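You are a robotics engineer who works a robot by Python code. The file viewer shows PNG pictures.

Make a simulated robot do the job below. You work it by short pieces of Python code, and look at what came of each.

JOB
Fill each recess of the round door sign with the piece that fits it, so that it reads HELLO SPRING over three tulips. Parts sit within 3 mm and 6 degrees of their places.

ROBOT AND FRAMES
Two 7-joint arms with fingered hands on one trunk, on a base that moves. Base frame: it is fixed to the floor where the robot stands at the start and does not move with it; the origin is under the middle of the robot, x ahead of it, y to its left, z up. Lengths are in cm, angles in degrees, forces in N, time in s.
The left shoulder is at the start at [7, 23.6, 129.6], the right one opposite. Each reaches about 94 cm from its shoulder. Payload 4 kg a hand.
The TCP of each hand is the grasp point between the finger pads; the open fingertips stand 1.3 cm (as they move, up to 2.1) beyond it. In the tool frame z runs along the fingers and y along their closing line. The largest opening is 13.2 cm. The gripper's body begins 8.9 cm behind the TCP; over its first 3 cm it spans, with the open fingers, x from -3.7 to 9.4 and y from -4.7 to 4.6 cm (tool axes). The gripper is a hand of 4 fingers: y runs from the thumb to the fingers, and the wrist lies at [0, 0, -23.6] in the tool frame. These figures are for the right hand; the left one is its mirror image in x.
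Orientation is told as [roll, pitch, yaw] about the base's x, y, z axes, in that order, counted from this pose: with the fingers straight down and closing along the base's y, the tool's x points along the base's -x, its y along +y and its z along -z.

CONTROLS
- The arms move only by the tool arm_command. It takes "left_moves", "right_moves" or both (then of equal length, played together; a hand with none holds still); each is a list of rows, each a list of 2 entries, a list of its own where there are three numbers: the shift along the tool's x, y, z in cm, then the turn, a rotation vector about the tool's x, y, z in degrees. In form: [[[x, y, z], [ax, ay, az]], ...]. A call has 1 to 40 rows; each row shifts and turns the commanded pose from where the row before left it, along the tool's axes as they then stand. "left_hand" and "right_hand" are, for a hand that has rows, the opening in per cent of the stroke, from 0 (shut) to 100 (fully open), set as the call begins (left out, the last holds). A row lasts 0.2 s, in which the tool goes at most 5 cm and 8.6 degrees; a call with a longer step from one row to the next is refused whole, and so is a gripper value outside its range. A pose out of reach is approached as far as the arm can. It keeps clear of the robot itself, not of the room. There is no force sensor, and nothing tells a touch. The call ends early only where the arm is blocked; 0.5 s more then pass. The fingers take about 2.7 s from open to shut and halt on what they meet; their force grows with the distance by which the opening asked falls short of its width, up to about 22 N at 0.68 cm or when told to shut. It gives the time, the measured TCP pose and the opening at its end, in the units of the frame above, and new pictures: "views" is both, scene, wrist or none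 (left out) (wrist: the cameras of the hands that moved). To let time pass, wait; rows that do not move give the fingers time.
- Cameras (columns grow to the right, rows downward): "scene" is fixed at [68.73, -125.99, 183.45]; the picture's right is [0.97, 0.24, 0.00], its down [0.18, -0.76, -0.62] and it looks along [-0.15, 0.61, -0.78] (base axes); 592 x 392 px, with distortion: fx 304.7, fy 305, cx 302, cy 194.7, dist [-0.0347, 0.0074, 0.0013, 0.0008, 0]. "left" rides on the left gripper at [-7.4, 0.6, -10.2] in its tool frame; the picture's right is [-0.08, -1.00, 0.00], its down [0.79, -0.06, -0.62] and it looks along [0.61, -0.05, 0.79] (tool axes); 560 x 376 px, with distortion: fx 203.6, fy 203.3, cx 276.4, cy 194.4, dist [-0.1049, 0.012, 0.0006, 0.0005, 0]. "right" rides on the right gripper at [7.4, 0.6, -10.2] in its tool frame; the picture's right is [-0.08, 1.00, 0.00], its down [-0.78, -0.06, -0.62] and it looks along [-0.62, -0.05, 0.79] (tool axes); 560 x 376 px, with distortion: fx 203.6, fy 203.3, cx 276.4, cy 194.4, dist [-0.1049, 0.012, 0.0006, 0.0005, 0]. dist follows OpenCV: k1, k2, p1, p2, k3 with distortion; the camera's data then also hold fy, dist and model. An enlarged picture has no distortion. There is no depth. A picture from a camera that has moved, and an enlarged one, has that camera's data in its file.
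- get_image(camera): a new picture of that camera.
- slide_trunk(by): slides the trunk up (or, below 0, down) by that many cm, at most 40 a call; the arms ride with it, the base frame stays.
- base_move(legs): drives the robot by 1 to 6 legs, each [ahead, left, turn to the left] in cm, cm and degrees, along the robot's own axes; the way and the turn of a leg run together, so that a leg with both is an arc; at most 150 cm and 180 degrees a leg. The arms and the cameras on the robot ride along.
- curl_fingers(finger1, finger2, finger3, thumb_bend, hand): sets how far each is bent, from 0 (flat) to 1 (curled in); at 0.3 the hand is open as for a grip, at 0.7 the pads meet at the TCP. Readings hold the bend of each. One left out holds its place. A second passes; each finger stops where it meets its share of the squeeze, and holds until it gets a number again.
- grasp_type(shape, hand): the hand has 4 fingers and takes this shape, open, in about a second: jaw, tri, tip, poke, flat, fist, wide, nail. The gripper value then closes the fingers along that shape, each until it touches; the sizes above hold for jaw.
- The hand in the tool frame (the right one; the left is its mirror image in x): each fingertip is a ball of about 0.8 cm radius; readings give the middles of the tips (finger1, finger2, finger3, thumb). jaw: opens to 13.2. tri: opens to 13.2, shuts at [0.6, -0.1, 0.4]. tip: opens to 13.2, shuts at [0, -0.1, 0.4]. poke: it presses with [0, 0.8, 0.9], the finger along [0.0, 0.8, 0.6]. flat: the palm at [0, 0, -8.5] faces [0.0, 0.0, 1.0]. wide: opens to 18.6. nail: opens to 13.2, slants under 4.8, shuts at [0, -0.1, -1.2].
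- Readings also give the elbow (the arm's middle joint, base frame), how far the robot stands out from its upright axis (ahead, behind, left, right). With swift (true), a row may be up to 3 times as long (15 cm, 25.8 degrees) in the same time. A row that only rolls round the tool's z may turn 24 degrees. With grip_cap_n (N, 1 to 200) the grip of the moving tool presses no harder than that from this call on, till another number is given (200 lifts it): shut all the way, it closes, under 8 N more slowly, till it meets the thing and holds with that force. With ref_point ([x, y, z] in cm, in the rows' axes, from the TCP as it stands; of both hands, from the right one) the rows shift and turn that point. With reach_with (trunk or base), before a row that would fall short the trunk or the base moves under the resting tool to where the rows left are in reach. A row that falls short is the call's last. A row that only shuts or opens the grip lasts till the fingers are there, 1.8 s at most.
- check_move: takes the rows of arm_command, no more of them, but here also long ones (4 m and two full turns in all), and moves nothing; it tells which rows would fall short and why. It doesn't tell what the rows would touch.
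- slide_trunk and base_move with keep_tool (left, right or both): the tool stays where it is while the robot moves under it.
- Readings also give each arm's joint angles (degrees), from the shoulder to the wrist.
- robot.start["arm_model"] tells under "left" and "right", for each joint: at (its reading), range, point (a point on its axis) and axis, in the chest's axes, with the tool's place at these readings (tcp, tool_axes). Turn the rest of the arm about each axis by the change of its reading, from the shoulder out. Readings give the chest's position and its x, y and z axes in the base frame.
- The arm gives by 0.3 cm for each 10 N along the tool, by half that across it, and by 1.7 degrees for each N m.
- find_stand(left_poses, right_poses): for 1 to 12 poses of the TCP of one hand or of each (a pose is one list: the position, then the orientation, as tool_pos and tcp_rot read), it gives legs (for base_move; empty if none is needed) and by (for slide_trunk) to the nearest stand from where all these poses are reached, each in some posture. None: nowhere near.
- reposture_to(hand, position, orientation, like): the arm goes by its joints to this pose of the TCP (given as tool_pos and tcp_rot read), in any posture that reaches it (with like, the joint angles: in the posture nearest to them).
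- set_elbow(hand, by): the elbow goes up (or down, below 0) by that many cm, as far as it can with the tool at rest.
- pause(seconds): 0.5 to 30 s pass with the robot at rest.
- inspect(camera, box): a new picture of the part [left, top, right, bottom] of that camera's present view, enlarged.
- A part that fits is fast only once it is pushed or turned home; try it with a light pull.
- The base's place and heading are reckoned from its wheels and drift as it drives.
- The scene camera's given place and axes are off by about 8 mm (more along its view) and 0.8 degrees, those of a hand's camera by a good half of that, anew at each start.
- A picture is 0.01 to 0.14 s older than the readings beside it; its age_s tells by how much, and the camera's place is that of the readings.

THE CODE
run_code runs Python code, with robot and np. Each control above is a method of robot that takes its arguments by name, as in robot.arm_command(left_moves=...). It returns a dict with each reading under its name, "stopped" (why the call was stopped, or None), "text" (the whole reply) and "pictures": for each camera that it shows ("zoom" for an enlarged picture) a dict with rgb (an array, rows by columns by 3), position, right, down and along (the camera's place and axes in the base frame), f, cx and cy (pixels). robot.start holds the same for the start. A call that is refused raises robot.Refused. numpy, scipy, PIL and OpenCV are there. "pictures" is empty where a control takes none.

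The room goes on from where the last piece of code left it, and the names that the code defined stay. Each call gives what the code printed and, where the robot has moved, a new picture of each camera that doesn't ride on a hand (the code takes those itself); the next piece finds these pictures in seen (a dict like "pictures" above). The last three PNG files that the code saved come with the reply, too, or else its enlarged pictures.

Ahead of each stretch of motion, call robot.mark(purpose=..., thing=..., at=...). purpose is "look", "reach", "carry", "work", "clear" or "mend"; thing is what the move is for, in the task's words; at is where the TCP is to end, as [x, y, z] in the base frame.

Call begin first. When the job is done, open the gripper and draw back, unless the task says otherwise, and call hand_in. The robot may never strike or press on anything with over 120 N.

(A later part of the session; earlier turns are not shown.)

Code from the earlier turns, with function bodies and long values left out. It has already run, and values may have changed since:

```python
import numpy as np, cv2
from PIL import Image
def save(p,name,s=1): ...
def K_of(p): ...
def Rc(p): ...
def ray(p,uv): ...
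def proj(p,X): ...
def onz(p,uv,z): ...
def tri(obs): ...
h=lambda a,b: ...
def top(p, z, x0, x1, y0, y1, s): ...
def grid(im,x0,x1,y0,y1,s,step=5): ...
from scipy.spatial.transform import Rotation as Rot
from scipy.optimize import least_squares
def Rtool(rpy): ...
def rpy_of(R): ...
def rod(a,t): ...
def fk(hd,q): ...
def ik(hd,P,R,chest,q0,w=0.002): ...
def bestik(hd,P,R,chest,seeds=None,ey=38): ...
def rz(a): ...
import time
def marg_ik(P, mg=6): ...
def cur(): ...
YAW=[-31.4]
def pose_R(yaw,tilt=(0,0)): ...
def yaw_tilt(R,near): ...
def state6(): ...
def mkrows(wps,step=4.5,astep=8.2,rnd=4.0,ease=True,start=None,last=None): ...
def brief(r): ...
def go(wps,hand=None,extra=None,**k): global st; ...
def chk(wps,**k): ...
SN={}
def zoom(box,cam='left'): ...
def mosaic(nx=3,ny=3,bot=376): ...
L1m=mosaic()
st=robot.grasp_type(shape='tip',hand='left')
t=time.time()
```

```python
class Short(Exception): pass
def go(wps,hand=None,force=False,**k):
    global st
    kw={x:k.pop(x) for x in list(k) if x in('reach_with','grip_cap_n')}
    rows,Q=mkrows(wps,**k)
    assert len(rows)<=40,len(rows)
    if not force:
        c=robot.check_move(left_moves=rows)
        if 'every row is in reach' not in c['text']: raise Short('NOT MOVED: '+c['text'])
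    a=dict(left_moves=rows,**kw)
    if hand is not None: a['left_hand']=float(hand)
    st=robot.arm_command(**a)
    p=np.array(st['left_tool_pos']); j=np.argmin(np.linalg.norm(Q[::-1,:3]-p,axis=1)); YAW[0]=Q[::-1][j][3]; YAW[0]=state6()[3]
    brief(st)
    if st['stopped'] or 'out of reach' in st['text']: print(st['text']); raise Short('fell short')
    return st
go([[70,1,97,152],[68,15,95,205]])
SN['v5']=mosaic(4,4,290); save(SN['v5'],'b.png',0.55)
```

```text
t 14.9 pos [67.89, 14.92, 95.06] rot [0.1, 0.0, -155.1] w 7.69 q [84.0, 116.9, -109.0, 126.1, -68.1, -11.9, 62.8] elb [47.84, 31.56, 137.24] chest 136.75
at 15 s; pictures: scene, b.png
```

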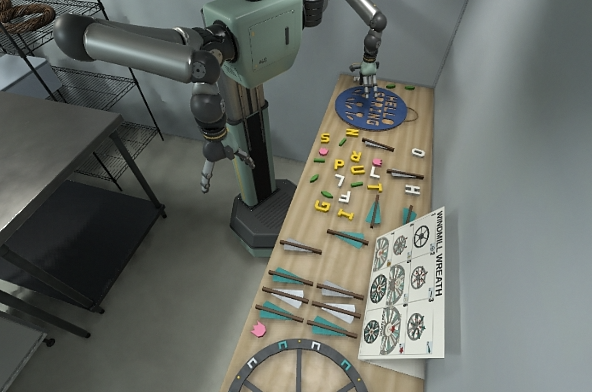

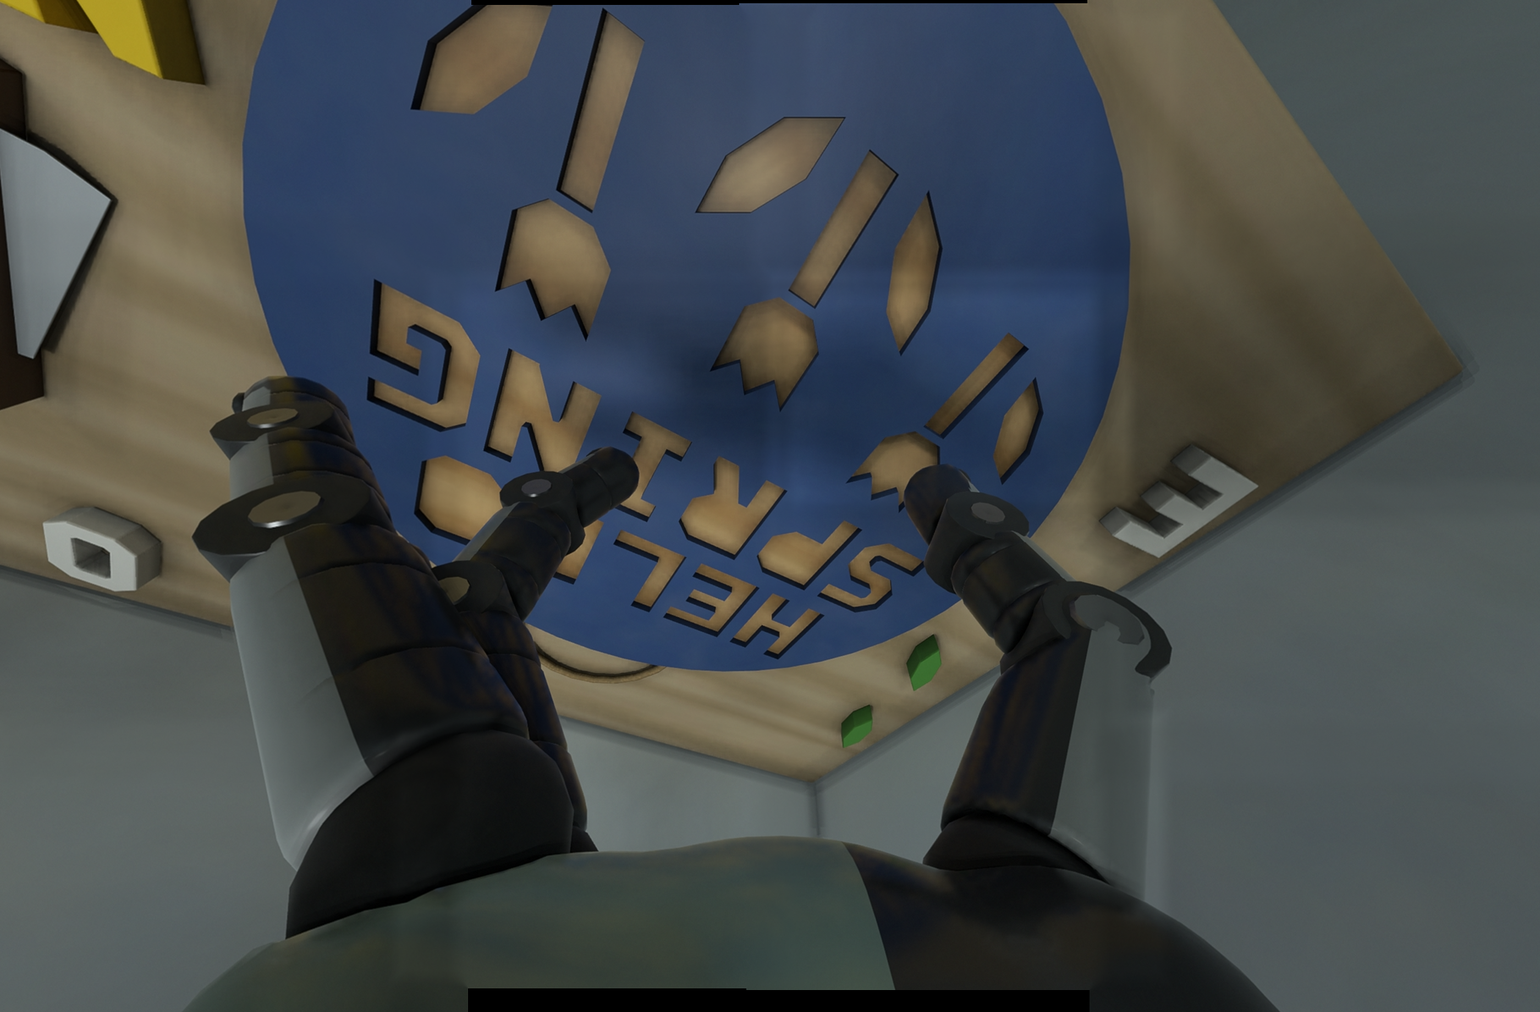

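```python
a=(50,95,-20,46,14)
ims=[grid(top(SN[k],85.3,*a),*a) for k in('v4','v5')]
Image.fromarray(np.vstack(ims)).save('a.png')
a=(48,102,-62,0,13)
ims=[grid(top(SN[k],85.6,*a),*a) for k in('v1','v2','v4')]
Image.fromarray(np.vstack([np.hstack(ims[:2]),np.hstack([ims[2],ims[2]*0])])).save('b.png')
for k in SN: print(k,SN[k]['position'],SN[k]['right'],SN[k]['along'],SN[k]['R'].T@(SN[k]['position']-SN[k]['P']))
```

```text
v1 [ 71.22 -48.88 129.03] [-0.453  -0.8915 -0.0044] [-0.5519  0.2843 -0.784 ] [ -7.40005168   0.66756541 -10.13178126]
v2 [ 73.27 -17.03 114.25] [ 0.9021 -0.4314 -0.0046] [-0.2695 -0.5551 -0.7869] [ -7.57129325   0.56156231 -10.14810161]
v3 [ 63.74   1.49 112.54] [0.5509 0.8346 0.0013] [ 0.5134 -0.3376 -0.789 ] [ -7.3847796    0.5917902  -10.36212886]
v4 [ 63.73   1.64 112.41] [0.5428 0.8399 0.0022] [ 0.5169 -0.3319 -0.7891] [ -7.42956331   0.54152037 -10.13412772]
v5 [ 61.56  11.56 105.15] [-0.4908  0.8713 -0.0007] [ 0.5387  0.3028 -0.7862] [ -7.15626894   0.40012097 -10.08931702]
at 15 s; pictures: a.png, b.png
```

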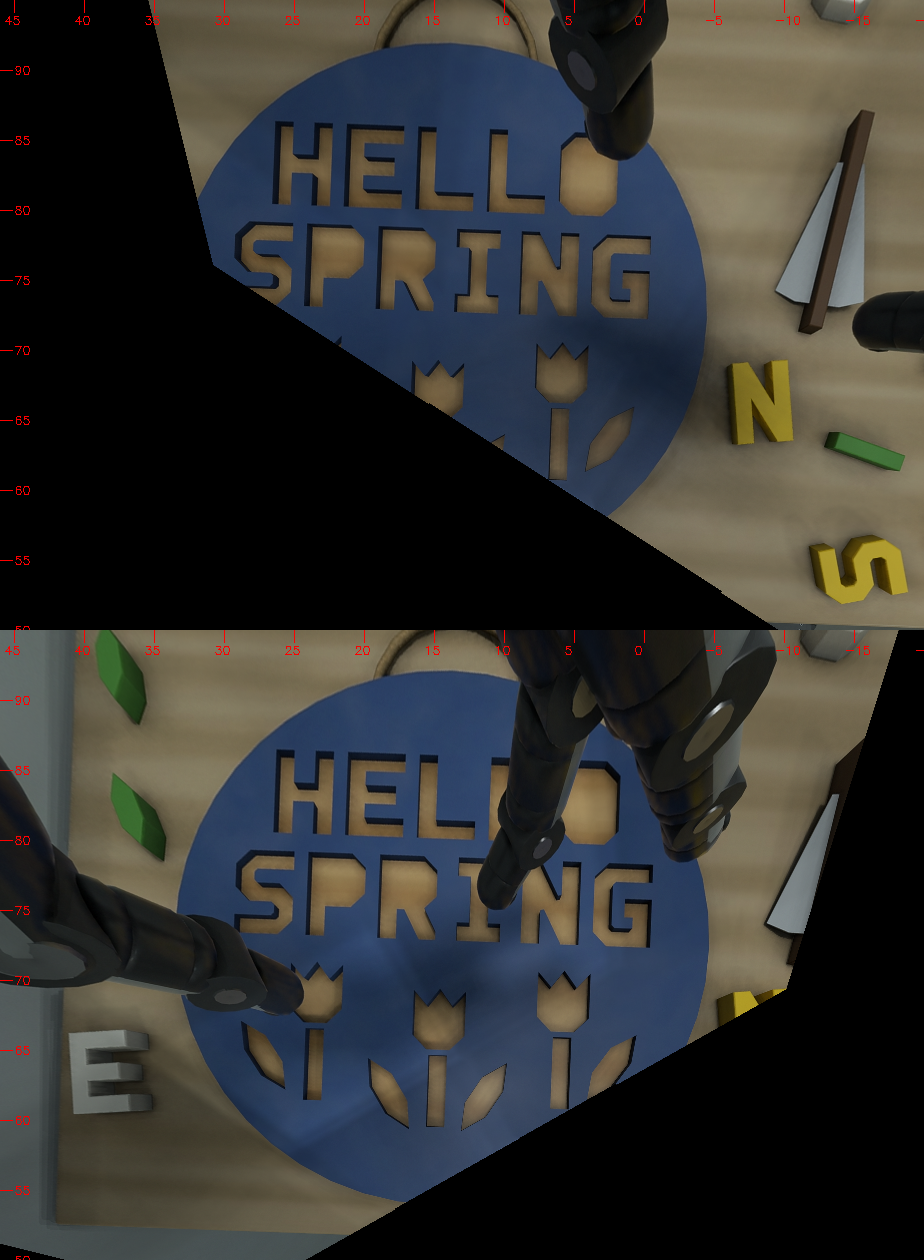

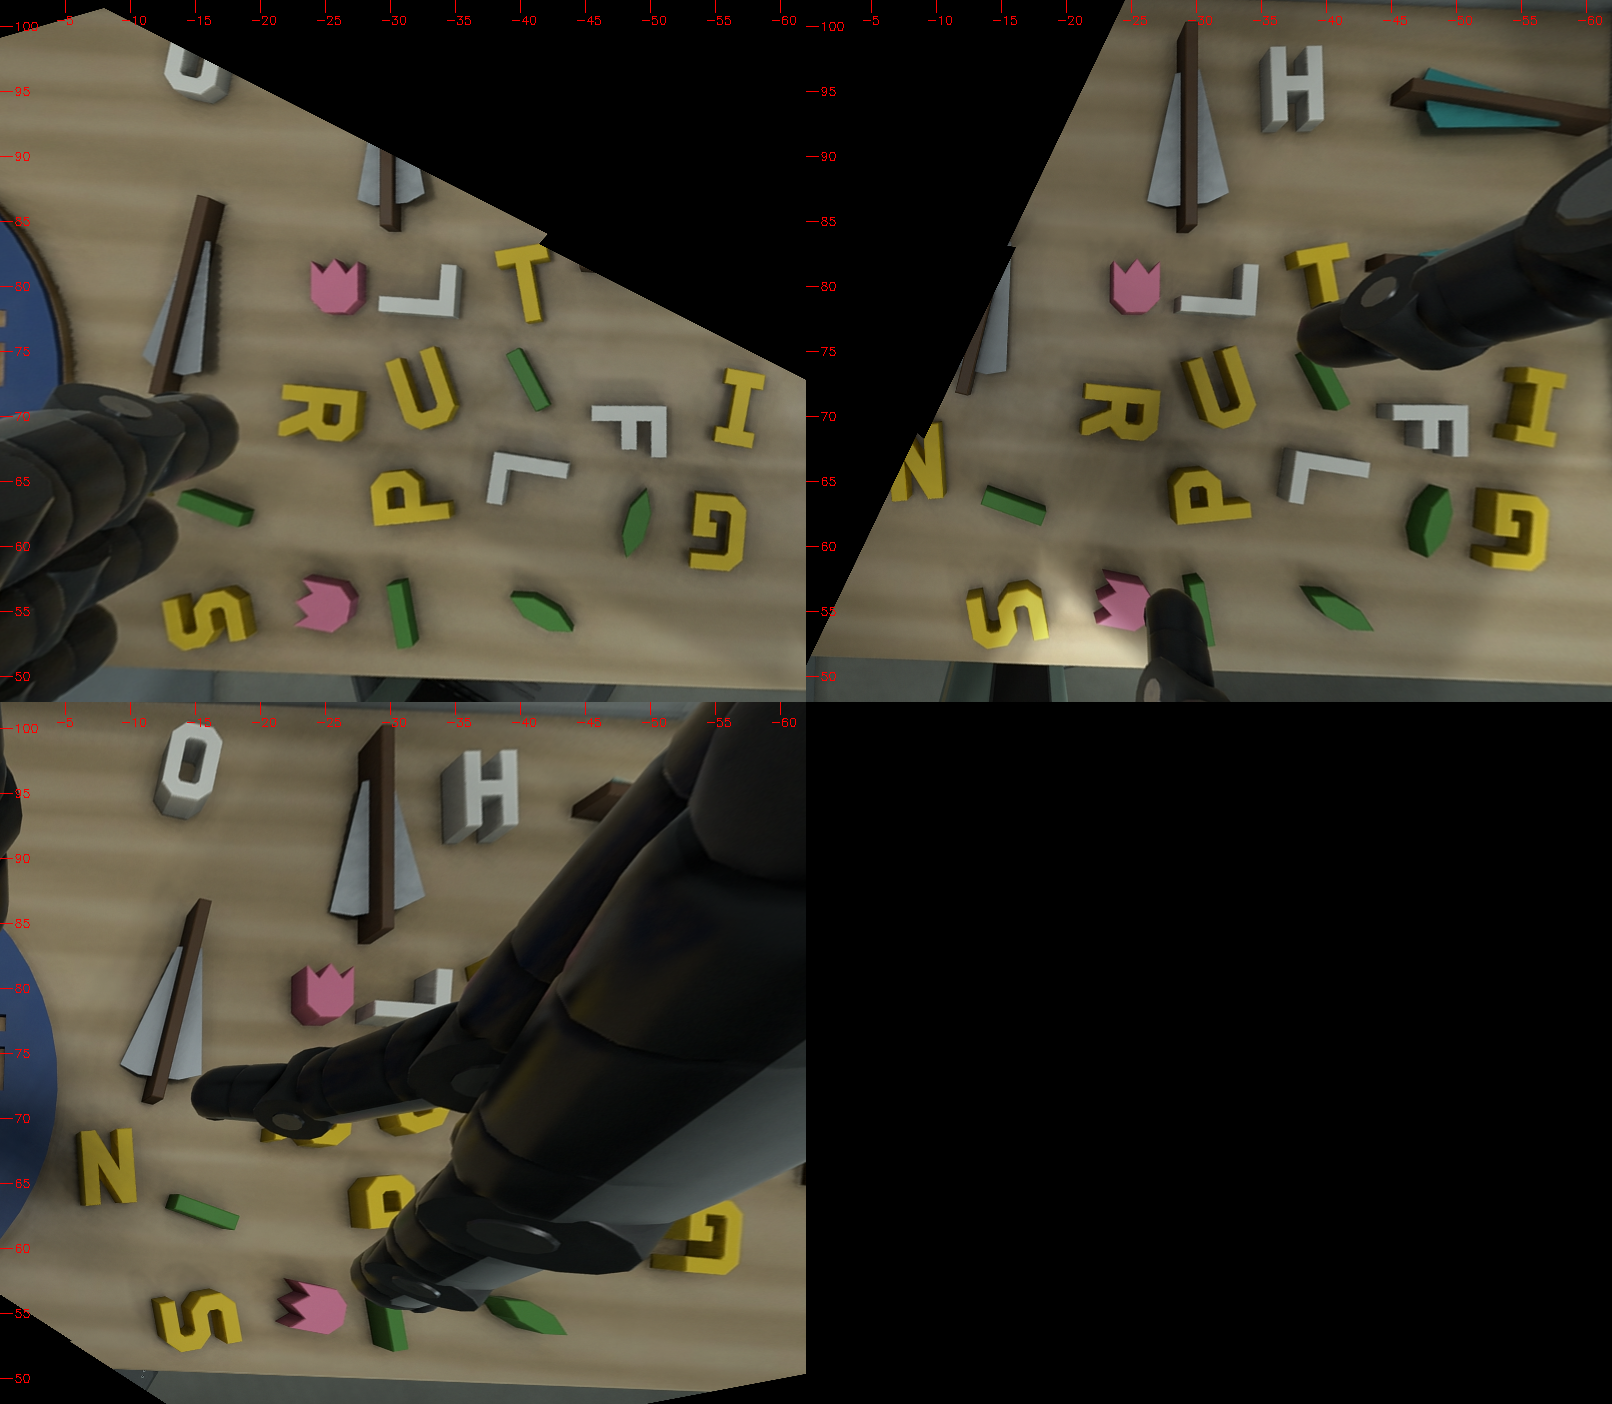

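```python
def rect(p,O,ang,z,u0,u1,v0,v1,s):
    # local frame: u to the right, v up; v axis points along base angle ang
    a=np.radians(ang); ev=np.array([np.cos(a),np.sin(a)]); eu=np.array([np.sin(a),-np.cos(a)])
    us=u0+(np.arange(int((u1-u0)*s))+.5)/s; vs=v1-(np.arange(int((v1-v0)*s))+.5)/s
    U,V=np.meshgrid(us,vs); XY=np.array(O)+U.reshape(-1,1)*eu+V.reshape(-1,1)*ev
    uv=proj(p,np.c_[XY,np.full(len(XY),z)]).astype(np.float32).reshape(U.shape+(2,))
    return cv2.remap(np.asarray(p['rgb']).astype(np.uint8),uv[...,0],uv[...,1],cv2.INTER_CUBIC)
def gam(im,g=0.75): return (255*(im/255.)**g).astype(np.uint8)
def ticks(im,u0,u1,v0,v1,s,step=1):
    im=im.copy()
    for u in np.arange(np.ceil(u0),u1,step):
        c=int((u-u0)*s); cv2.line(im,(c,0),(c,8),(255,255,0),1); cv2.putText(im,'%g'%u,(c-8,20),0,0.35,(255,255,0),1)
    for v in np.arange(np.ceil(v0),v1,step):
        r=int((v1-v)*s); cv2.line(im,(0,r),(8,r),(255,255,0),1); cv2.putText(im,'%g'%v,(10,r+4),0,0.35,(255,255,0),1)
    return im
b=(-16,16,-1,14,50)
Image.fromarray(np.vstack([ticks(gam(rect(SN[k],(73.1,14.4),-2.1,85.3,*b)),*b) for k in('v4','v5')])).save('a.png')
b=(-16,16,-15,-1,50)
Image.fromarray(ticks(gam(rect(SN['v5'],(73.1,14.4),-2.1,85.3,*b)),*b)).save('b.png')
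```

```text
at 15 s; pictures: a.png, b.png
```

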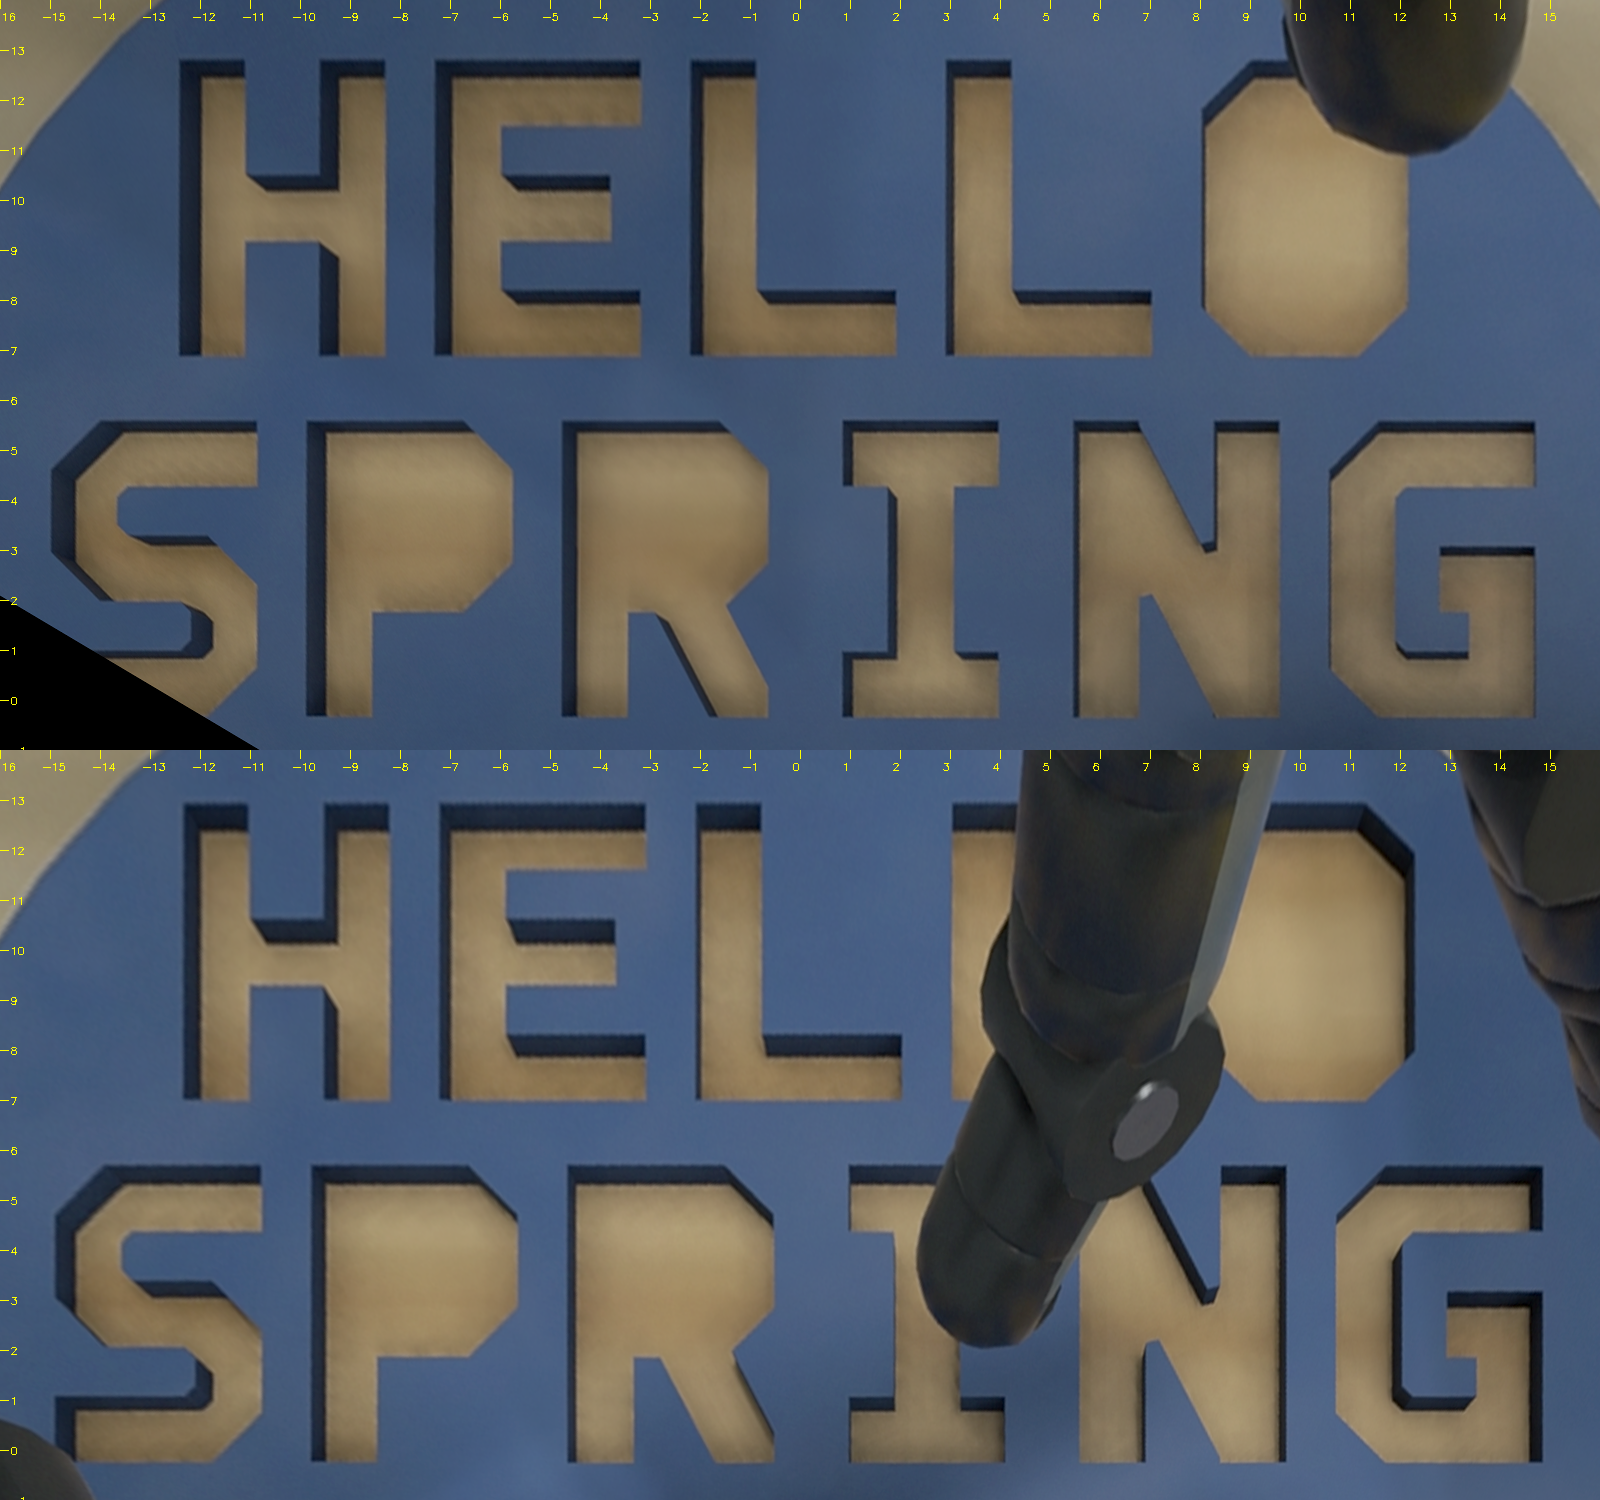

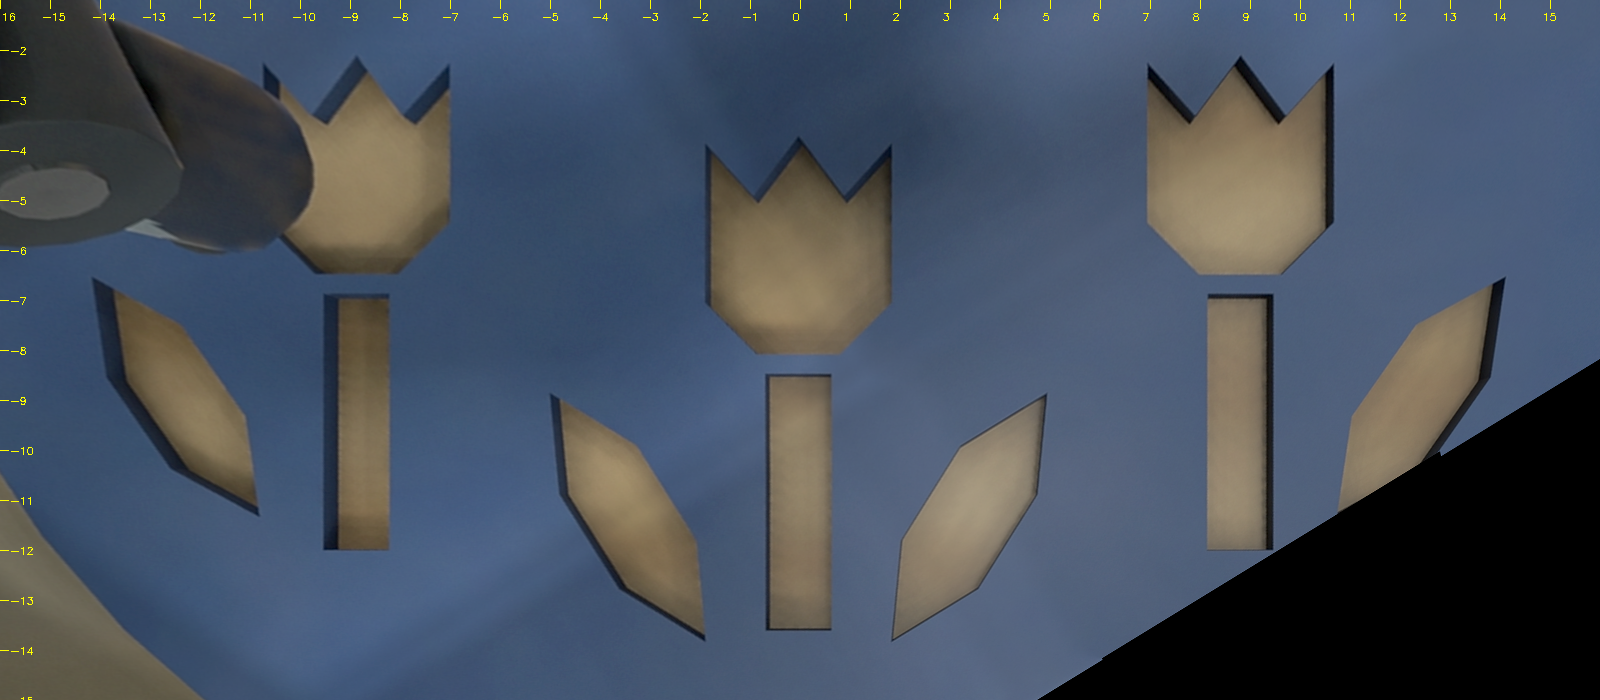

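```python
PC0={'S':(54.7,-15.6,100,'v2'),'N':(66.3,-8.3,3,'v4'),'R':(70.3,-24.4,-94,'v2'),'P':(64,-31.3,97,'v2'),'H':(95.4,-37.8,0,'v2'),'La':(79.8,-31.8,89,'v2'),'Lb':(65.3,-40.2,-100,'v2'),'G':(61.2,-55.2,178,'v1'),'I':(70.6,-56.8,-11,'v1'),'O':(97.5,-15,-10,'v4'),'E':(63.5,39,3,'v5'),
'Ta':(80,-25.4,0,'v2'),'Tb':(55.7,-24.6,82,'v4'),'Sa':(63.2,-16,71,'v2'),'Sb':(54.8,-31,8,'v1'),'Sc':(72.8,-40.6,28,'v1'),'Fa':(55,-41.7,57,'v1'),'Fb':(61.8,-49,-16,'v1')}
b=(-3.5,3.5,-4,4,38)
ims=[ticks(gam(rect(SN[v],(x,y),a_,85.6,*b)),*b) for k,(x,y,a_,v) in PC0.items()]
Image.fromarray(np.vstack([np.hstack(ims[i*6:i*6+6]) for i in range(3)])).save('a.png')
```

```text
at 15 s; pictures: a.png
```

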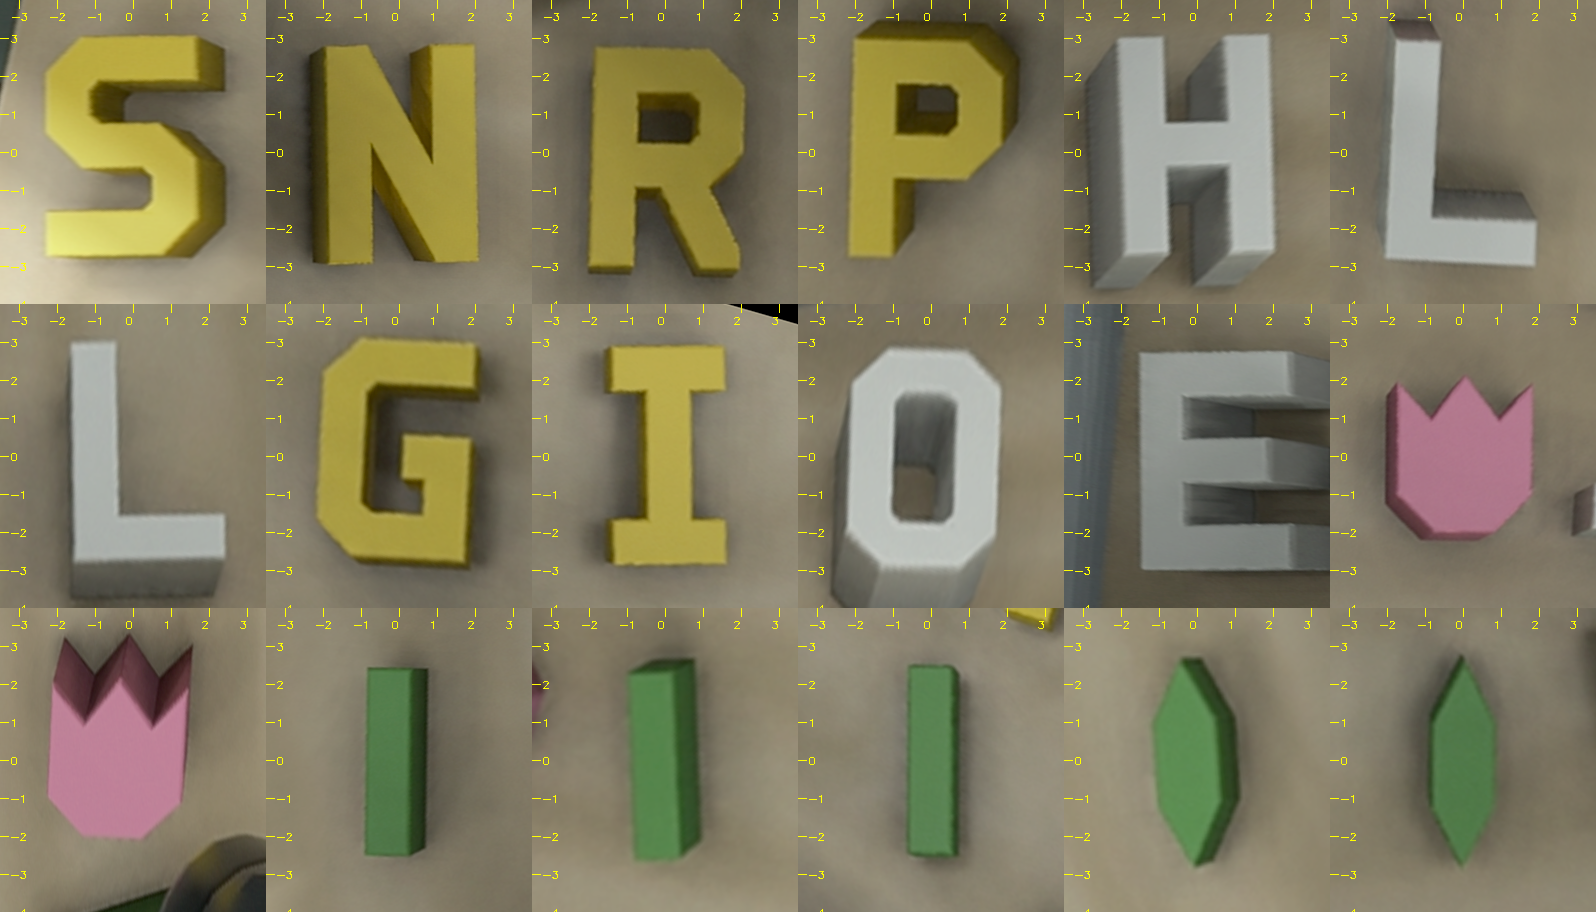

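```python
RP={
'H':[(0,0),(1.3,0),(1.3,2.3),(2.8,2.3),(2.8,0),(4.1,0),(4.1,5.9),(2.8,5.9),(2.8,3.6),(1.3,3.6),(1.3,5.9),(0,5.9)],
'E':[(0,0),(4.1,0),(4.1,1.3),(1.3,1.3),(1.3,2.3),(3.5,2.3),(3.5,3.6),(1.3,3.6),(1.3,4.6),(4.1,4.6),(4.1,5.9),(0,5.9)],
'L':[(0,0),(4.1,0),(4.1,1.3),(1.3,1.3),(1.3,5.9),(0,5.9)],
'O':[(.97,0),(3.13,0),(4.1,.97),(4.1,4.93),(3.13,5.9),(.97,5.9),(0,4.93),(0,.97)],
'S':[(0,0),(3.13,0),(4.1,0.97),(4.1,2.63),(3.13,3.6),(1.52,3.6),(1.3,3.82),(1.3,4.38),(1.52,4.6),(4.1,4.6),(4.1,5.9),(0.97,5.9),(0,4.93),(0,3.27),(0.97,2.3),(2.58,2.3),(2.8,2.08),(2.8,1.52),(2.58,1.3),(0,1.3)],
'P':[(0,0),(1.3,0),(1.3,2.1),(3.13,2.1),(4.1,3.07),(4.1,4.93),(3.13,5.9),(0,5.9)],
'R':[(0,0),(1.3,0),(1.3,2.1),(1.85,2.1),(2.95,0),(4.1,0),(4.1,0.6),(3.26,2.23),(4.1,3.07),(4.1,4.93),(3.13,5.9),(0,5.9)],
'I':[(x+.5,y) for x,y in [(0,0),(3.1,0),(3.1,1.3),(2.2,1.3),(2.2,4.6),(3.1,4.6),(3.1,5.9),(0,5.9),(0,4.6),(0.9,4.6),(0.9,1.3),(0,1.3)]],
'N':[(0,0),(1.3,0),(1.3,2.45),(1.56,2.45),(2.82,0),(4.1,0),(4.1,5.9),(2.8,5.9),(2.8,3.45),(2.54,3.45),(1.28,5.9),(0,5.9)],
'G':[(0.97,0),(4.1,0),(4.1,3.4),(2.2,3.4),(2.2,2.1),(2.8,2.1),(2.8,1.3),(1.52,1.3),(1.3,1.52),(1.3,4.38),(1.52,4.6),(4.1,4.6),(4.1,5.9),(0.97,5.9),(0,4.93),(0,0.97)]}
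RP={k:np.array(v,float)-[2.05,2.95] for k,v in RP.items()}
RP['tulip']=np.array([(-.85,0),(.85,0),(1.86,1),(1.86,4.18),(.89,3.04),(0,4.32),(-.89,3.04),(-1.86,4.18),(-1.86,1)])-[0,2.0]
RP['stem']=np.array([(-.65,-2.56),(.65,-2.56),(.65,2.56),(-.65,2.56)])
RP['leaf']=np.array([(0,-2.91),(.92,-1.1),(.92,1.1),(0,2.91),(-.92,1.1),(-.92,-1.1)])
def inset(P,d):
    e=np.roll(P,-1,0)-P; n=np.c_[e[:,1],-e[:,0]]/np.linalg.norm(e,axis=1)[:,None]; n0=np.roll(n,1,0)
    return P-d*(n+n0)/(1+(n*n0).sum(1))[:,None]
PP={k:inset(v,.08) for k,v in RP.items()}
PP['N']=np.array([(.08,.08),(1.22,.08),(1.22,3.27),(2.87,.08),(4.02,.08),(4.02,5.82),(2.88,5.82),(2.88,2.63),(1.23,5.82),(.08,5.82)])-[2.05,2.95]
COL={**{k:'white' for k in 'HELO'},**{k:'yellow' for k in 'SPRING'},'tulip':'pink','stem':'green','leaf':'green'}
# recesses in the sign frame: shape,u,v,turn
RS={'H':['H',-10.22,9.85,0],'E':['E',-5.11,9.85,0],'L1':['L',0,9.85,0],'L2':['L',5.11,9.85,0],'O':['O',10.22,9.85,0],
'S':['S',-12.78,2.63,0],'P':['P',-7.67,2.63,0],'R':['R',-2.56,2.63,0],'I':['I',2.56,2.63,0],'N':['N',7.67,2.63,0],'G':['G',12.78,2.63,0],
'T1':['tulip',-8.83,-4.57,0],'T2':['tulip',0,-6.16,0],'T3':['tulip',8.83,-4.57,0],
'S1':['stem',-8.83,-9.53,0],'S2':['stem',0,-11.13,0],'S3':['stem',8.83,-9.53,0],
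'F1':['leaf',-12.46,-9.02,35],'F2':['leaf',-3.41,-11.43,32],'F3':['leaf',3.41,-11.43,-32],'F4':['leaf',12.46,-9.02,-35]}
def r2(a): a=np.radians(a); return np.array([[np.cos(a),-np.sin(a)],[np.sin(a),np.cos(a)]])
def l2w(P,pose): # pose x,y,ang: local v axis points along base angle ang
    return np.asarray(P)@r2(pose[2]-90).T+np.asarray(pose[:2])
def rpoly(k): s,u,v,a=RS[k]; return RP[s]@r2(a).T+[u,v]
def samples(P,ds=.2,mg=.15):
    o=[];n=[];ix=[]
    for i in range(len(P)):
        a,b=P[i],P[(i+1)%len(P)]; L=np.linalg.norm(b-a)
        if L<2*mg+.1: continue
        t=(b-a)/L
        for s in np.linspace(mg,L-mg,max(2,int((L-2*mg)/ds)+1)): o.append(a+t*s); n.append([t[1],-t[0]]); ix.append(i)
    return np.array(o),np.array(n),np.array(ix)
def iscol(c,name):
    c=np.asarray(c,float); r,g,b=c[...,0],c[...,1],c[...,2]; m=c.max(-1)+1e-6
    if name=='blue': return (b>1.35*r)&(b>1.1*g)&(b>38)
    if name=='yellow': return (b<.55*g)&(r>.98*g)&(g>.68*r)&(r>55)
    if name=='green': return (g>1.25*r)&(g>1.25*b)&(g>28)
    if name=='pink': return (r>1.25*g)&(b>1.03*g)&(r>60)
    if name=='white': return (c.min(-1)>.86*m)&(m>70)
def find_edges(cam,X,Nout,Tn,col,rng,first=False,thr=5):
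    # X points, Nout 3D normal away from the coloured face, Tn tangent, rng in cm; returns uv, image normal, ok, strength
    img=cam.setdefault('_f',None)
    if img is None: img=cam['_f']=np.asarray(cam['rgb']).astype(np.float32)
    c=proj(cam,X); t=proj(cam,X+.02*Tn)-c; t/=np.linalg.norm(t,axis=1)[:,None]+1e-12
    n=np.c_[t[:,1],-t[:,0]]; dn=(proj(cam,X+.02*Nout)-c)/.02; sg=np.sign((dn*n).sum(1)); n*=sg[:,None]; ppc=(dn*n).sum(1)
    r=np.maximum(rng*ppc,2.0); M=int(min(60,np.ceil(np.percentile(r,95))))+6
    ts=np.arange(-M,M+.01,.5)
    prof=0
    for o in (-2,-1,0,1,2):
        q=(c+o*t)[:,None,:]+ts[None,:,None]*n[:,None,:]
        prof=prof+cv2.remap(img,q[...,0].astype(np.float32),q[...,1].astype(np.float32),cv2.INTER_LINEAR)/5
    g=np.zeros(prof.shape[:2]); g[:,2:-2]=np.linalg.norm(prof[:,4:]-prof[:,:-4],axis=2)
    pk=np.zeros_like(g,bool); pk[:,1:-1]=(g[:,1:-1]>=g[:,:-2])&(g[:,1:-1]>g[:,2:])
    ins=np.zeros_like(pk); ins[:,6:]=iscol(prof[:,:-6],col)
    pk&=(abs(ts)[None]<=r[:,None])&(g>thr)&ins&(abs(ts)[None]<M-4)
    gm=(g*pk).max(1,keepdims=True)
    if first: j=np.argmax(pk&(g>.35*gm),1)
    else: j=np.argmax(np.sqrt(g)*pk*np.exp(-.5*(ts[None]/r[:,None])**2),1)
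    ok=pk.any(1); j=j.clip(3,len(ts)-4); ii=np.arange(len(j))
    w=np.stack([g[ii,j+k] for k in range(-3,4)],1); w=np.maximum(w-.5*w[:,3:4],0)
    tt=ts[j]+.5*(w*np.arange(-3,4)).sum(1)/(w.sum(1)+1e-9)
    H,W=img.shape[:2]; ok&=(c[:,0]>8)&(c[:,0]<W-8)&(c[:,1]>8)&(c[:,1]<H-8)&(prof.min(2).min(1)>0.5)&(ppc>3)
    return c+tt[:,None]*n,n,ok,ppc
def corr(p,d):
    # camera corrected by d=(shift in camera axes, rotation vector in camera axes, degrees)
    R=Rc(p); q={k:p[k] for k in('rgb','f','cx','cy','fy','dist') if k in p}
    if '_f' not in p or p['_f'] is None: p['_f']=np.asarray(p['rgb']).astype(np.float32)
    q['_f']=p['_f']
    q['position']=p['position']+R.T@d[:3]; R2=Rot.from_rotvec(np.radians(d[3:6])).as_matrix().T@R
    q['right'],q['down'],q['along']=R2; return q
def sign_pts(keys=None,ds=.25):
    o=[];n=[];kk=[]
    for k in keys or RS:
        a,b,_=samples(rpoly(k),ds); o.append(a); n.append(-b); kk+=[k]*len(a)
    return np.vstack(o),np.vstack(n),np.array(kk)
def w3(P,pose,z): return np.c_[l2w(P,pose),np.full(len(P),z)]
def d3(N,ang): return np.c_[N@r2(ang-90).T,np.zeros(len(N))]
def tang(N3): return np.c_[-N3[:,1],N3[:,0],N3[:,2]*0]
def fit_sign_cam(p,sg,d0=np.zeros(6),keys=None,rngs=(.35,.2,.1,.06)):
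    o,n,kk=sign_pts(keys); X=w3(o,sg,sg[3]); N=d3(n,sg[2]); d=np.array(d0,float)
    for rng in rngs:
        uv,ni,ok,ppc=find_edges(corr(p,d),X,N,tang(N),'blue',rng,first=rng<.25,thr=10)
        f=lambda d:np.r_[((proj(corr(p,d),X[ok])-uv[ok])*ni[ok]).sum(1),(d-d0)*.3]
        s=least_squares(f,d,loss='soft_l1' if rng>.15 else 'cauchy',f_scale=.7); d=s.x
    res=s.fun[:-6]
    return d,ok.sum(),np.median(abs(res)),(kk[ok],o[ok],n[ok],res/ppc[ok])
SG=np.array([73.1,14.5,-2.1,85.3])
for k in ('v3','v4','v5'):
    d,n_,m,info=fit_sign_cam(SN[k],SG); print(k,d.round(2),n_,m)
    print({r_:np.round(np.linalg.lstsq(np.c_[info[2],np.ones(len(info[2]))][(info[0]==r_)&(abs(info[3])<.08)],-info[3][(info[0]==r_)&(abs(info[3])<.08)],rcond=None)[0]*10,2).tolist() for r_ in RS if (info[0]==r_).sum()>20})
```

```text
v3 [ 0.08 -0.09  0.12 -0.12  0.11 -0.04] 1138 0.335505979379148
{'H': [-0.0, -0.08, -0.08], 'E': [-0.04, -0.09, -0.1], 'L1': [-0.02, -0.09, -0.11], 'L2': [0.08, 0.0, -0.07], 'O': [0.23, 0.2, -0.14], 'S': [0.07, 0.01, -0.07], 'P': [0.0, -0.02, -0.09], 'R': [-0.01, -0.07, -0.1], 'I': [-0.04, -0.11, -0.1], 'N': [0.04, -0.08, -0.07], 'G': [0.15, 0.0, -0.17], 'T2': [-0.02, 0.6, -0.04], 'T3': [-0.03, 0.45, -0.13], 'S3': [-0.02, 0.26, -0.1], 'F4': [-0.23, 0.08, -0.05]}
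v4 [-0.05  0.01  0.   -0.06  0.03 -0.02] 1157 0.39484242125063174
{'H': [0.02, -0.08, -0.11], 'E': [0.0, -0.06, -0.11], 'L1': [0.01, -0.02, -0.08], 'L2': [0.03, 0.01, -0.1], 'O': [0.16, 0.04, -0.12], 'S': [0.06, -0.05, -0.08], 'P': [0.01, -0.08, -0.11], 'R': [0.02, -0.09, -0.12], 'I': [-0.02, -0.04, -0.12], 'N': [0.05, 0.01, -0.09], 'G': [0.14, -0.01, -0.12], 'T2': [0.01, 0.48, -0.04], 'T3': [-0.03, 0.35, -0.1], 'S3': [-0.04, 0.22, -0.08], 'F4': [-0.28, 0.04, -0.11]}
v5 [ 0.08 -0.01  0.    0.07  0.07  0.01] 1354 0.3531760637823238
{'H': [-0.04, -0.13, -0.09], 'E': [-0.03, -0.11, -0.09], 'L1': [0.02, -0.08, -0.08], 'L2': [0.05, -0.01, -0.09], 'O': [0.1, -0.09, -0.18], 'S': [-0.12, -0.08, -0.09], 'P': [-0.08, -0.03, -0.1], 'R': [0.02, -0.1, -0.15], 'I': [0.04, -0.08, -0.13], 'N': [0.06, -0.08, -0.06], 'G': [0.15, -0.09, -0.1], 'T1': [-0.1, 0.39, -0.14], 'T2': [-0.02, 0.26, -0.12], 'T3': [0.01, 0.39, -0.15], 'S1': [-0.1, 0.06, -0.08], 'S2': [0.04, 0.08, -0.08], 'S3': [0.02, 0.12, -0.1], 'F1': [0.1, -0.03, 0.0], 'F2': [-0.04, 0.07, -0.02], 'F3': [0.02, 0.04, -0.06], 'F4': [-0.13, 0.15, 0.0]}
at 15 s; pictures: none, as the robot has not moved
```

```python
for k in('T1','T2','T3'): RS[k][2]+=.045
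for k in('S1','S2','S3'): RS[k][2]+=.02
SH={'S':'S','N':'N','R':'R','P':'P','H':'H','La':'L','Lb':'L','G':'G','I':'I','O':'O','E':'E','Ta':'tulip','Tb':'tulip','Tc':'tulip','Sa':'stem','Sb':'stem','Sc':'stem','Fa':'leaf','Fb':'leaf','Fc':'leaf','Fd':'leaf'}
PC={k:np.array(v[:3],float) for k,v in PC0.items()}
PC['Fc']=np.array([82,36.3,22.]); PC['Fd']=np.array([92.3,37.6,14.])
ZP=85.6; TH=1.75
def inpoly(P,Q):
    from matplotlib.path import Path
    return Path(P).contains_points(Q)
def inpoly(P,Q):
    x,y=Q[:,0:1],Q[:,1:2]; a=P[None]; b=np.roll(P,-1,0)[None]
    return (((a[...,1]>y)!=(b[...,1]>y))&(x<(b[...,0]-a[...,0])*(y-a[...,1])/(b[...,1]-a[...,1]+1e-12)+a[...,0])).sum(1)%2==1
def coarse(cam,shape,pose,z,rx=.8,ra=9):
    s=20; b=(-5,5,-5,5,s); im=rect(cam,pose[:2],pose[2],z,*b).astype(np.float32)
    m=iscol(im,COL[shape]).astype(np.float32); im=cv2.GaussianBlur(im,(0,0),1)
    gx_=cv2.Sobel(im,-1,1,0)/8; gy_=-cv2.Sobel(im,-1,0,1)/8
    o,n,_=samples(PP[shape],.15,.1); best=(-1,)
    k=int(rx*s)
    for da in np.arange(-ra,ra+.1,1.5):
        q=o@r2(da).T; nn=n@r2(da).T; sc=np.zeros((2*k+1,2*k+1))
        for a,c in zip(q,nn):
            cx_,cy_=int(round((a[0]+5)*s-.5)),int(round((5-a[1])*s-.5)); ix,iy=int(round(cx_-3*c[0])),int(round(cy_+3*c[1]))
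            sl=(slice(cy_-k,cy_+k+1),slice(cx_-k,cx_+k+1))
            sc+=np.minimum(np.linalg.norm(gx_[sl]*c[0]+gy_[sl]*c[1],axis=2),6)**.7*m[iy-k:iy+k+1,ix-k:ix+k+1]
        j=np.unravel_index(sc.argmax(),sc.shape)
        if sc[j]/len(o)>best[0]: best=(sc[j]/len(o),(j[1]-k)/s,-(j[0]-k)/s,da)
    return np.r_[l2w(np.array([best[1:3]]),pose)[0],pose[2]+best[3]],best[0]
def piece_obs(cam,shape,pose,z,rng,bottom=False):
    o,n,_=samples(PP[shape],.15,.15); N=d3(n,pose[2]); X=w3(o,pose,z-(TH if bottom else 0))
    if bottom:
        v=cam['position']-X; fr=(v*N).sum(1)/v[:,2]*TH>.35
        for t in np.linspace(.08,1,10): fr&=~inpoly(l2w(PP[shape],pose),(X+v*(t*TH/v[:,2:3]))[:,:2])
        o,n,N,X=o[fr],n[fr],N[fr],X[fr]
        if len(o)==0: return o,n,o,o,np.zeros(0)
    uv,ni,ok,ppc=find_edges(cam,X,N,tang(N),COL[shape],rng,first=(rng<.16 and not bottom))
    return o[ok],n[ok],uv[ok],ni[ok],ppc[ok]
def fit_piece(cam,shape,pose,z,rngs=(.15,.1,.06),freez=False):
    x=np.r_[pose,z].astype(float)
    for rng in rngs:
        o,n,uv,ni,ppc=piece_obs(cam,shape,x[:3],x[3],rng)
        if len(o)<15: return x,len(o),9
        f=lambda x:np.r_[((proj(cam,w3(o,x[:3],x[3]))-uv)*ni).sum(1),(x[3]-z)*(1 if freez else 1e4)]
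        s=least_squares(f,x,loss='cauchy',f_scale=.6); x=s.x
    return x,len(o)/len(samples(PP[shape],.15,.15)[0]),np.median(abs(s.fun[:-1]))
OBS={}
for k in PC:
    for v in('v1','v2','v3','v5'):
        c=proj(SN[v],[np.r_[PC[k][:2],ZP]])[0]; H_,W_=SN[v]['rgb'].shape[:2]
        if not(60<c[0]<W_-60 and 60<c[1]<H_-60): continue
        cam=corr(SN[v],np.zeros(6)); p,sc=coarse(cam,SH[k],PC[k],ZP)
        x,fr,m=fit_piece(cam,SH[k],p,ZP)
        if fr>.6 and m<.6: OBS[k,v]=x[:3]; print(k,v,x.round(2),round(sc,2),round(fr,2),round(m,2))
```

```text
S v1 [ 54.27 -15.68 100.48  85.6 ] 3.51 0.79 0.29
S v2 [ 54.37 -15.49 100.48  85.6 ] 3.51 0.95 0.22
S v3 [ 54.09 -15.7  100.2   85.6 ] 3.51 0.81 0.18
N v3 [66.16 -8.55  4.16 85.6 ] 3.51 0.76 0.21
R v1 [ 70.2  -24.48 -95.5   85.6 ] 3.51 1.0 0.18
R v2 [ 70.24 -24.24 -95.61  85.6 ] 3.51 0.97 0.22
P v1 [ 63.8  -31.5   95.81  85.6 ] 3.51 0.98 0.36
P v2 [ 63.87 -31.25  95.69  85.6 ] 3.51 0.93 0.08
H v2 [ 95.61 -37.79   1.72  85.6 ] 3.51 1.0 0.24
H v3 [ 95.44 -38.17   1.53  85.6 ] 3.51 1.0 0.31
La v1 [ 79.84 -32.12  85.88  85.6 ] 3.51 1.0 0.28
La v2 [ 79.87 -31.83  85.95  85.6 ] 3.51 1.0 0.23
La v3 [ 79.61 -32.11  85.98  85.6 ] 3.07 0.85 0.3
Lb v1 [ 64.83 -40.58 -99.06  85.6 ] 3.51 1.0 0.29
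Lb v2 [ 64.88 -40.28 -99.03  85.6 ] 3.51 1.0 0.18
G v1 [ 61.   -55.3  174.97  85.6 ] 3.51 0.87 0.13
G v2 [ 61.04 -54.99 175.18  85.6 ] 3.51 0.75 0.2
I v1 [ 70.6  -56.91 -10.46  85.6 ] 3.51 1.0 0.19
I v2 [ 70.66 -56.55 -10.19  85.6 ] 3.51 0.93 0.16
O v3 [ 97.5  -15.02 -12.21  85.6 ] 3.51 1.0 0.17
O v5 [ 97.49 -14.73 -11.88  85.6 ] 3.51 0.98 0.33
E v1 [63.43 39.4   3.28 85.6 ] 3.51 1.0 0.35
E v5 [63.39 38.51  3.3  85.6 ] 3.51 0.95 0.32
Ta v1 [ 79.93 -25.73   0.06  85.6 ] 3.47 0.98 0.24
Ta v2 [ 79.97 -25.45  -0.34  85.6 ] 3.45 1.0 0.42
Ta v3 [ 79.71 -25.7   -0.71  85.6 ] 3.47 0.96 0.16
Tb v1 [ 55.29 -24.88  79.75  85.6 ] 3.42 0.96 0.15
Tb v2 [ 55.37 -24.64  79.31  85.6 ] 3.02 0.87 0.2
Tb v3 [ 55.08 -24.88  79.35  85.6 ] 3.47 0.99 0.33
Sa v1 [ 62.81 -16.15  70.41  85.6 ] 3.51 1.0 0.22
Sa v2 [ 62.89 -15.97  70.32  85.6 ] 3.51 1.0 0.12
Sa v3 [ 62.61 -16.16  70.8   85.6 ] 3.51 1.0 0.48
Sb v1 [ 54.57 -30.72  10.16  85.6 ] 3.5 1.0 0.36
Sb v2 [ 54.65 -30.51   9.94  85.6 ] 2.38 0.64 0.11
Sb v3 [ 54.36 -30.77  10.16  85.6 ] 2.19 0.62 0.04
Sc v1 [ 72.83 -40.57  28.18  85.6 ] 3.51 1.0 0.4
Sc v2 [ 72.86 -40.25  28.13  85.6 ] 2.56 0.72 0.05
Fa v1 [ 54.72 -41.61  60.78  85.6 ] 3.5 0.97 0.05
Fa v2 [ 54.78 -41.36  60.71  85.6 ] 3.47 0.99 0.16
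Fa v3 [ 54.44 -41.71  60.47  85.6 ] 3.48 0.99 0.12
Fb v1 [ 61.67 -49.01 -16.59  85.6 ] 3.4 0.97 0.23
Fb v2 [ 61.7  -48.66 -16.53  85.6 ] 3.46 0.94 0.08
Fc v1 [82.28 37.34 21.59 85.6 ] 3.09 0.91 0.12
Fc v5 [81.96 36.56 20.94 85.6 ] 3.41 1.0 0.32
Fd v5 [92.4  37.84  8.01 85.6 ] 3.44 1.0 0.34
at 15 s; pictures: none, as the robot has not moved
```

```python
def compose(p,he,dv): return corr(corr(p,he),dv)
def bundle(views,pairs,signviews,he0,SG0,PCin,zp0,dv0=None,sc0=1.0,iters=2):
    pk=sorted({k for k,v in pairs}); nv=len(views)
    x=np.r_[he0,SG0,sc0,zp0,TH,0,0,np.zeros(6*nv) if dv0 is None else dv0,np.concatenate([PCin[k] for k in pk])]
    def un(x): return x[:6],x[6:10],x[10],x[11],x[12],x[13:15],x[15:15+6*nv].reshape(-1,6),dict(zip(pk,x[15+6*nv:].reshape(-1,3)))
    def tilt(X,tl): return X+np.outer((X[:,:2]-[72,0])@tl/100,[0,0,1])
    for it in range(iters):
        he,sg,sc,zp,th,tl,dv,pc=un(x); D=[]
        for i,v in enumerate(views):
            cam=compose(SN[v],he,dv[i])
            if v in signviews:
                d,_,_,_=fit_sign_cam(cam,sg); c2=corr(cam,d)
                o,n,kk=sign_pts(ds=.5); N=d3(n,sg[2]); uv,ni,ok,_=find_edges(c2,w3(o,sg,sg[3]),N,tang(N),'blue',.06,True,10)
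                D.append((i,None,0,o[ok],uv[ok],ni[ok]))
            for k,vv in pairs:
                if vv!=v: continue
                p,_=coarse(cam,SH[k],pc[k],zp,ra=1.5); p=fit_piece(cam,SH[k],p,zp)[0][:3]
                for bt in(0,1):
                    o,n,uv,ni,_=piece_obs(cam,SH[k],p,zp,.06 if not bt else .3/(it+1),bt)
                    if len(o)>2: D.append((i,k,bt,o[::2],uv[::2],ni[::2]))
        def f(x):
            he,sg,sc,zp,th,tl,dv,pc=un(x); cams=[compose(SN[v],he,dv[i]) for i,v in enumerate(views)]; r=[]
            for i,k,bt,o,uv,ni in D:
                X=w3(o*sc,sg,sg[3]) if k is None else w3(o*sc,pc[k],zp-th*bt)
                r.append(((proj(cams[i],tilt(X,tl))-uv)*ni).sum(1)*(1 if not bt else .3))
            r=np.concatenate(r); r=np.sign(r)*np.sqrt(2*.25*np.log1p(r*r/.25)/2)*.7
            return np.r_[r,(dv/[.1,.1,.1,.1,.1,.1]).ravel(),he/[.3,.3,.3,.4,.4,.4],tl/.2]
        s=least_squares(f,x,max_nfev=25,x_scale=np.where(np.arange(len(x))==10,.01,1.)); x=s.x
    sd=np.sqrt(np.diag(np.linalg.inv(s.jac.T@s.jac)))
    return un(x),un(sd),np.median(abs(s.fun))
PCm={k:np.mean([p for (kk,v),p in OBS.items() if kk==k],0) for k in PC}
views=['v1','v2','v3','v4','v5']; pairs=list(OBS)+[(k,'v4') for k,v in OBS if v=='v3']
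t=time.time(); B,sd,m=bundle(views,pairs,['v1','v3','v4','v5'],np.zeros(6),SG,PCm,ZP); print(time.time()-t,m)
for a,b_,nm in zip(B[:7],sd[:7],['he','sg','scale','zp','th','tilt','dv']): print(nm,np.round(a,3),np.round(b_,3) if nm!='dv' else '')
print({k:v.round(2).tolist() for k,v in B[7].items()})
```

```text
116.90209197998047 0.16409696902205573
he [ 0.051  0.128  0.095  0.057 -0.03   0.246] [0.074 0.194 0.241 0.049 0.121 0.148]
sg [73.277 14.521 -2.389 85.37 ] [0.11  0.111 0.183 0.316]
scale 1.002 0.003
zp 85.359 0.316
th 1.486 0.047
tilt [0.009 0.043] [0.084 0.078]
dv [[-0.022 -0.051 -0.012  0.026  0.013  0.049]
 [-0.029  0.036  0.092 -0.    -0.027  0.001]
 [ 0.084 -0.065  0.059 -0.038  0.071 -0.031]
 [-0.03   0.029 -0.058  0.002 -0.011 -0.028]
 [ 0.003  0.065 -0.071  0.013 -0.048  0.024]] 
{'E': [63.67, 39.16, 3.08], 'Fa': [54.54, -41.66, 60.26], 'Fb': [61.48, -49.06, -16.72], 'Fc': [82.51, 37.01, 20.85], 'Fd': [93.06, 38.23, 7.31], 'G': [60.79, -55.42, 174.8], 'H': [95.7, -38.3, 1.23], 'I': [70.45, -57.07, -10.62], 'La': [79.83, -32.21, 85.75], 'Lb': [64.71, -40.62, -99.34], 'N': [66.37, -8.51, 3.95], 'O': [97.89, -15.09, -12.18], 'P': [63.72, -31.53, 95.41], 'R': [70.18, -24.51, -95.79], 'S': [54.23, -15.64, 100.19], 'Sa': [62.8, -16.14, 70.41], 'Sb': [54.48, -30.73, 9.91], 'Sc': [72.74, -40.66, 27.68], 'Ta': [79.95, -25.77, -0.68], 'Tb': [55.22, -24.85, 79.26]}
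at 15 s; pictures: none, as the robot has not moved
```

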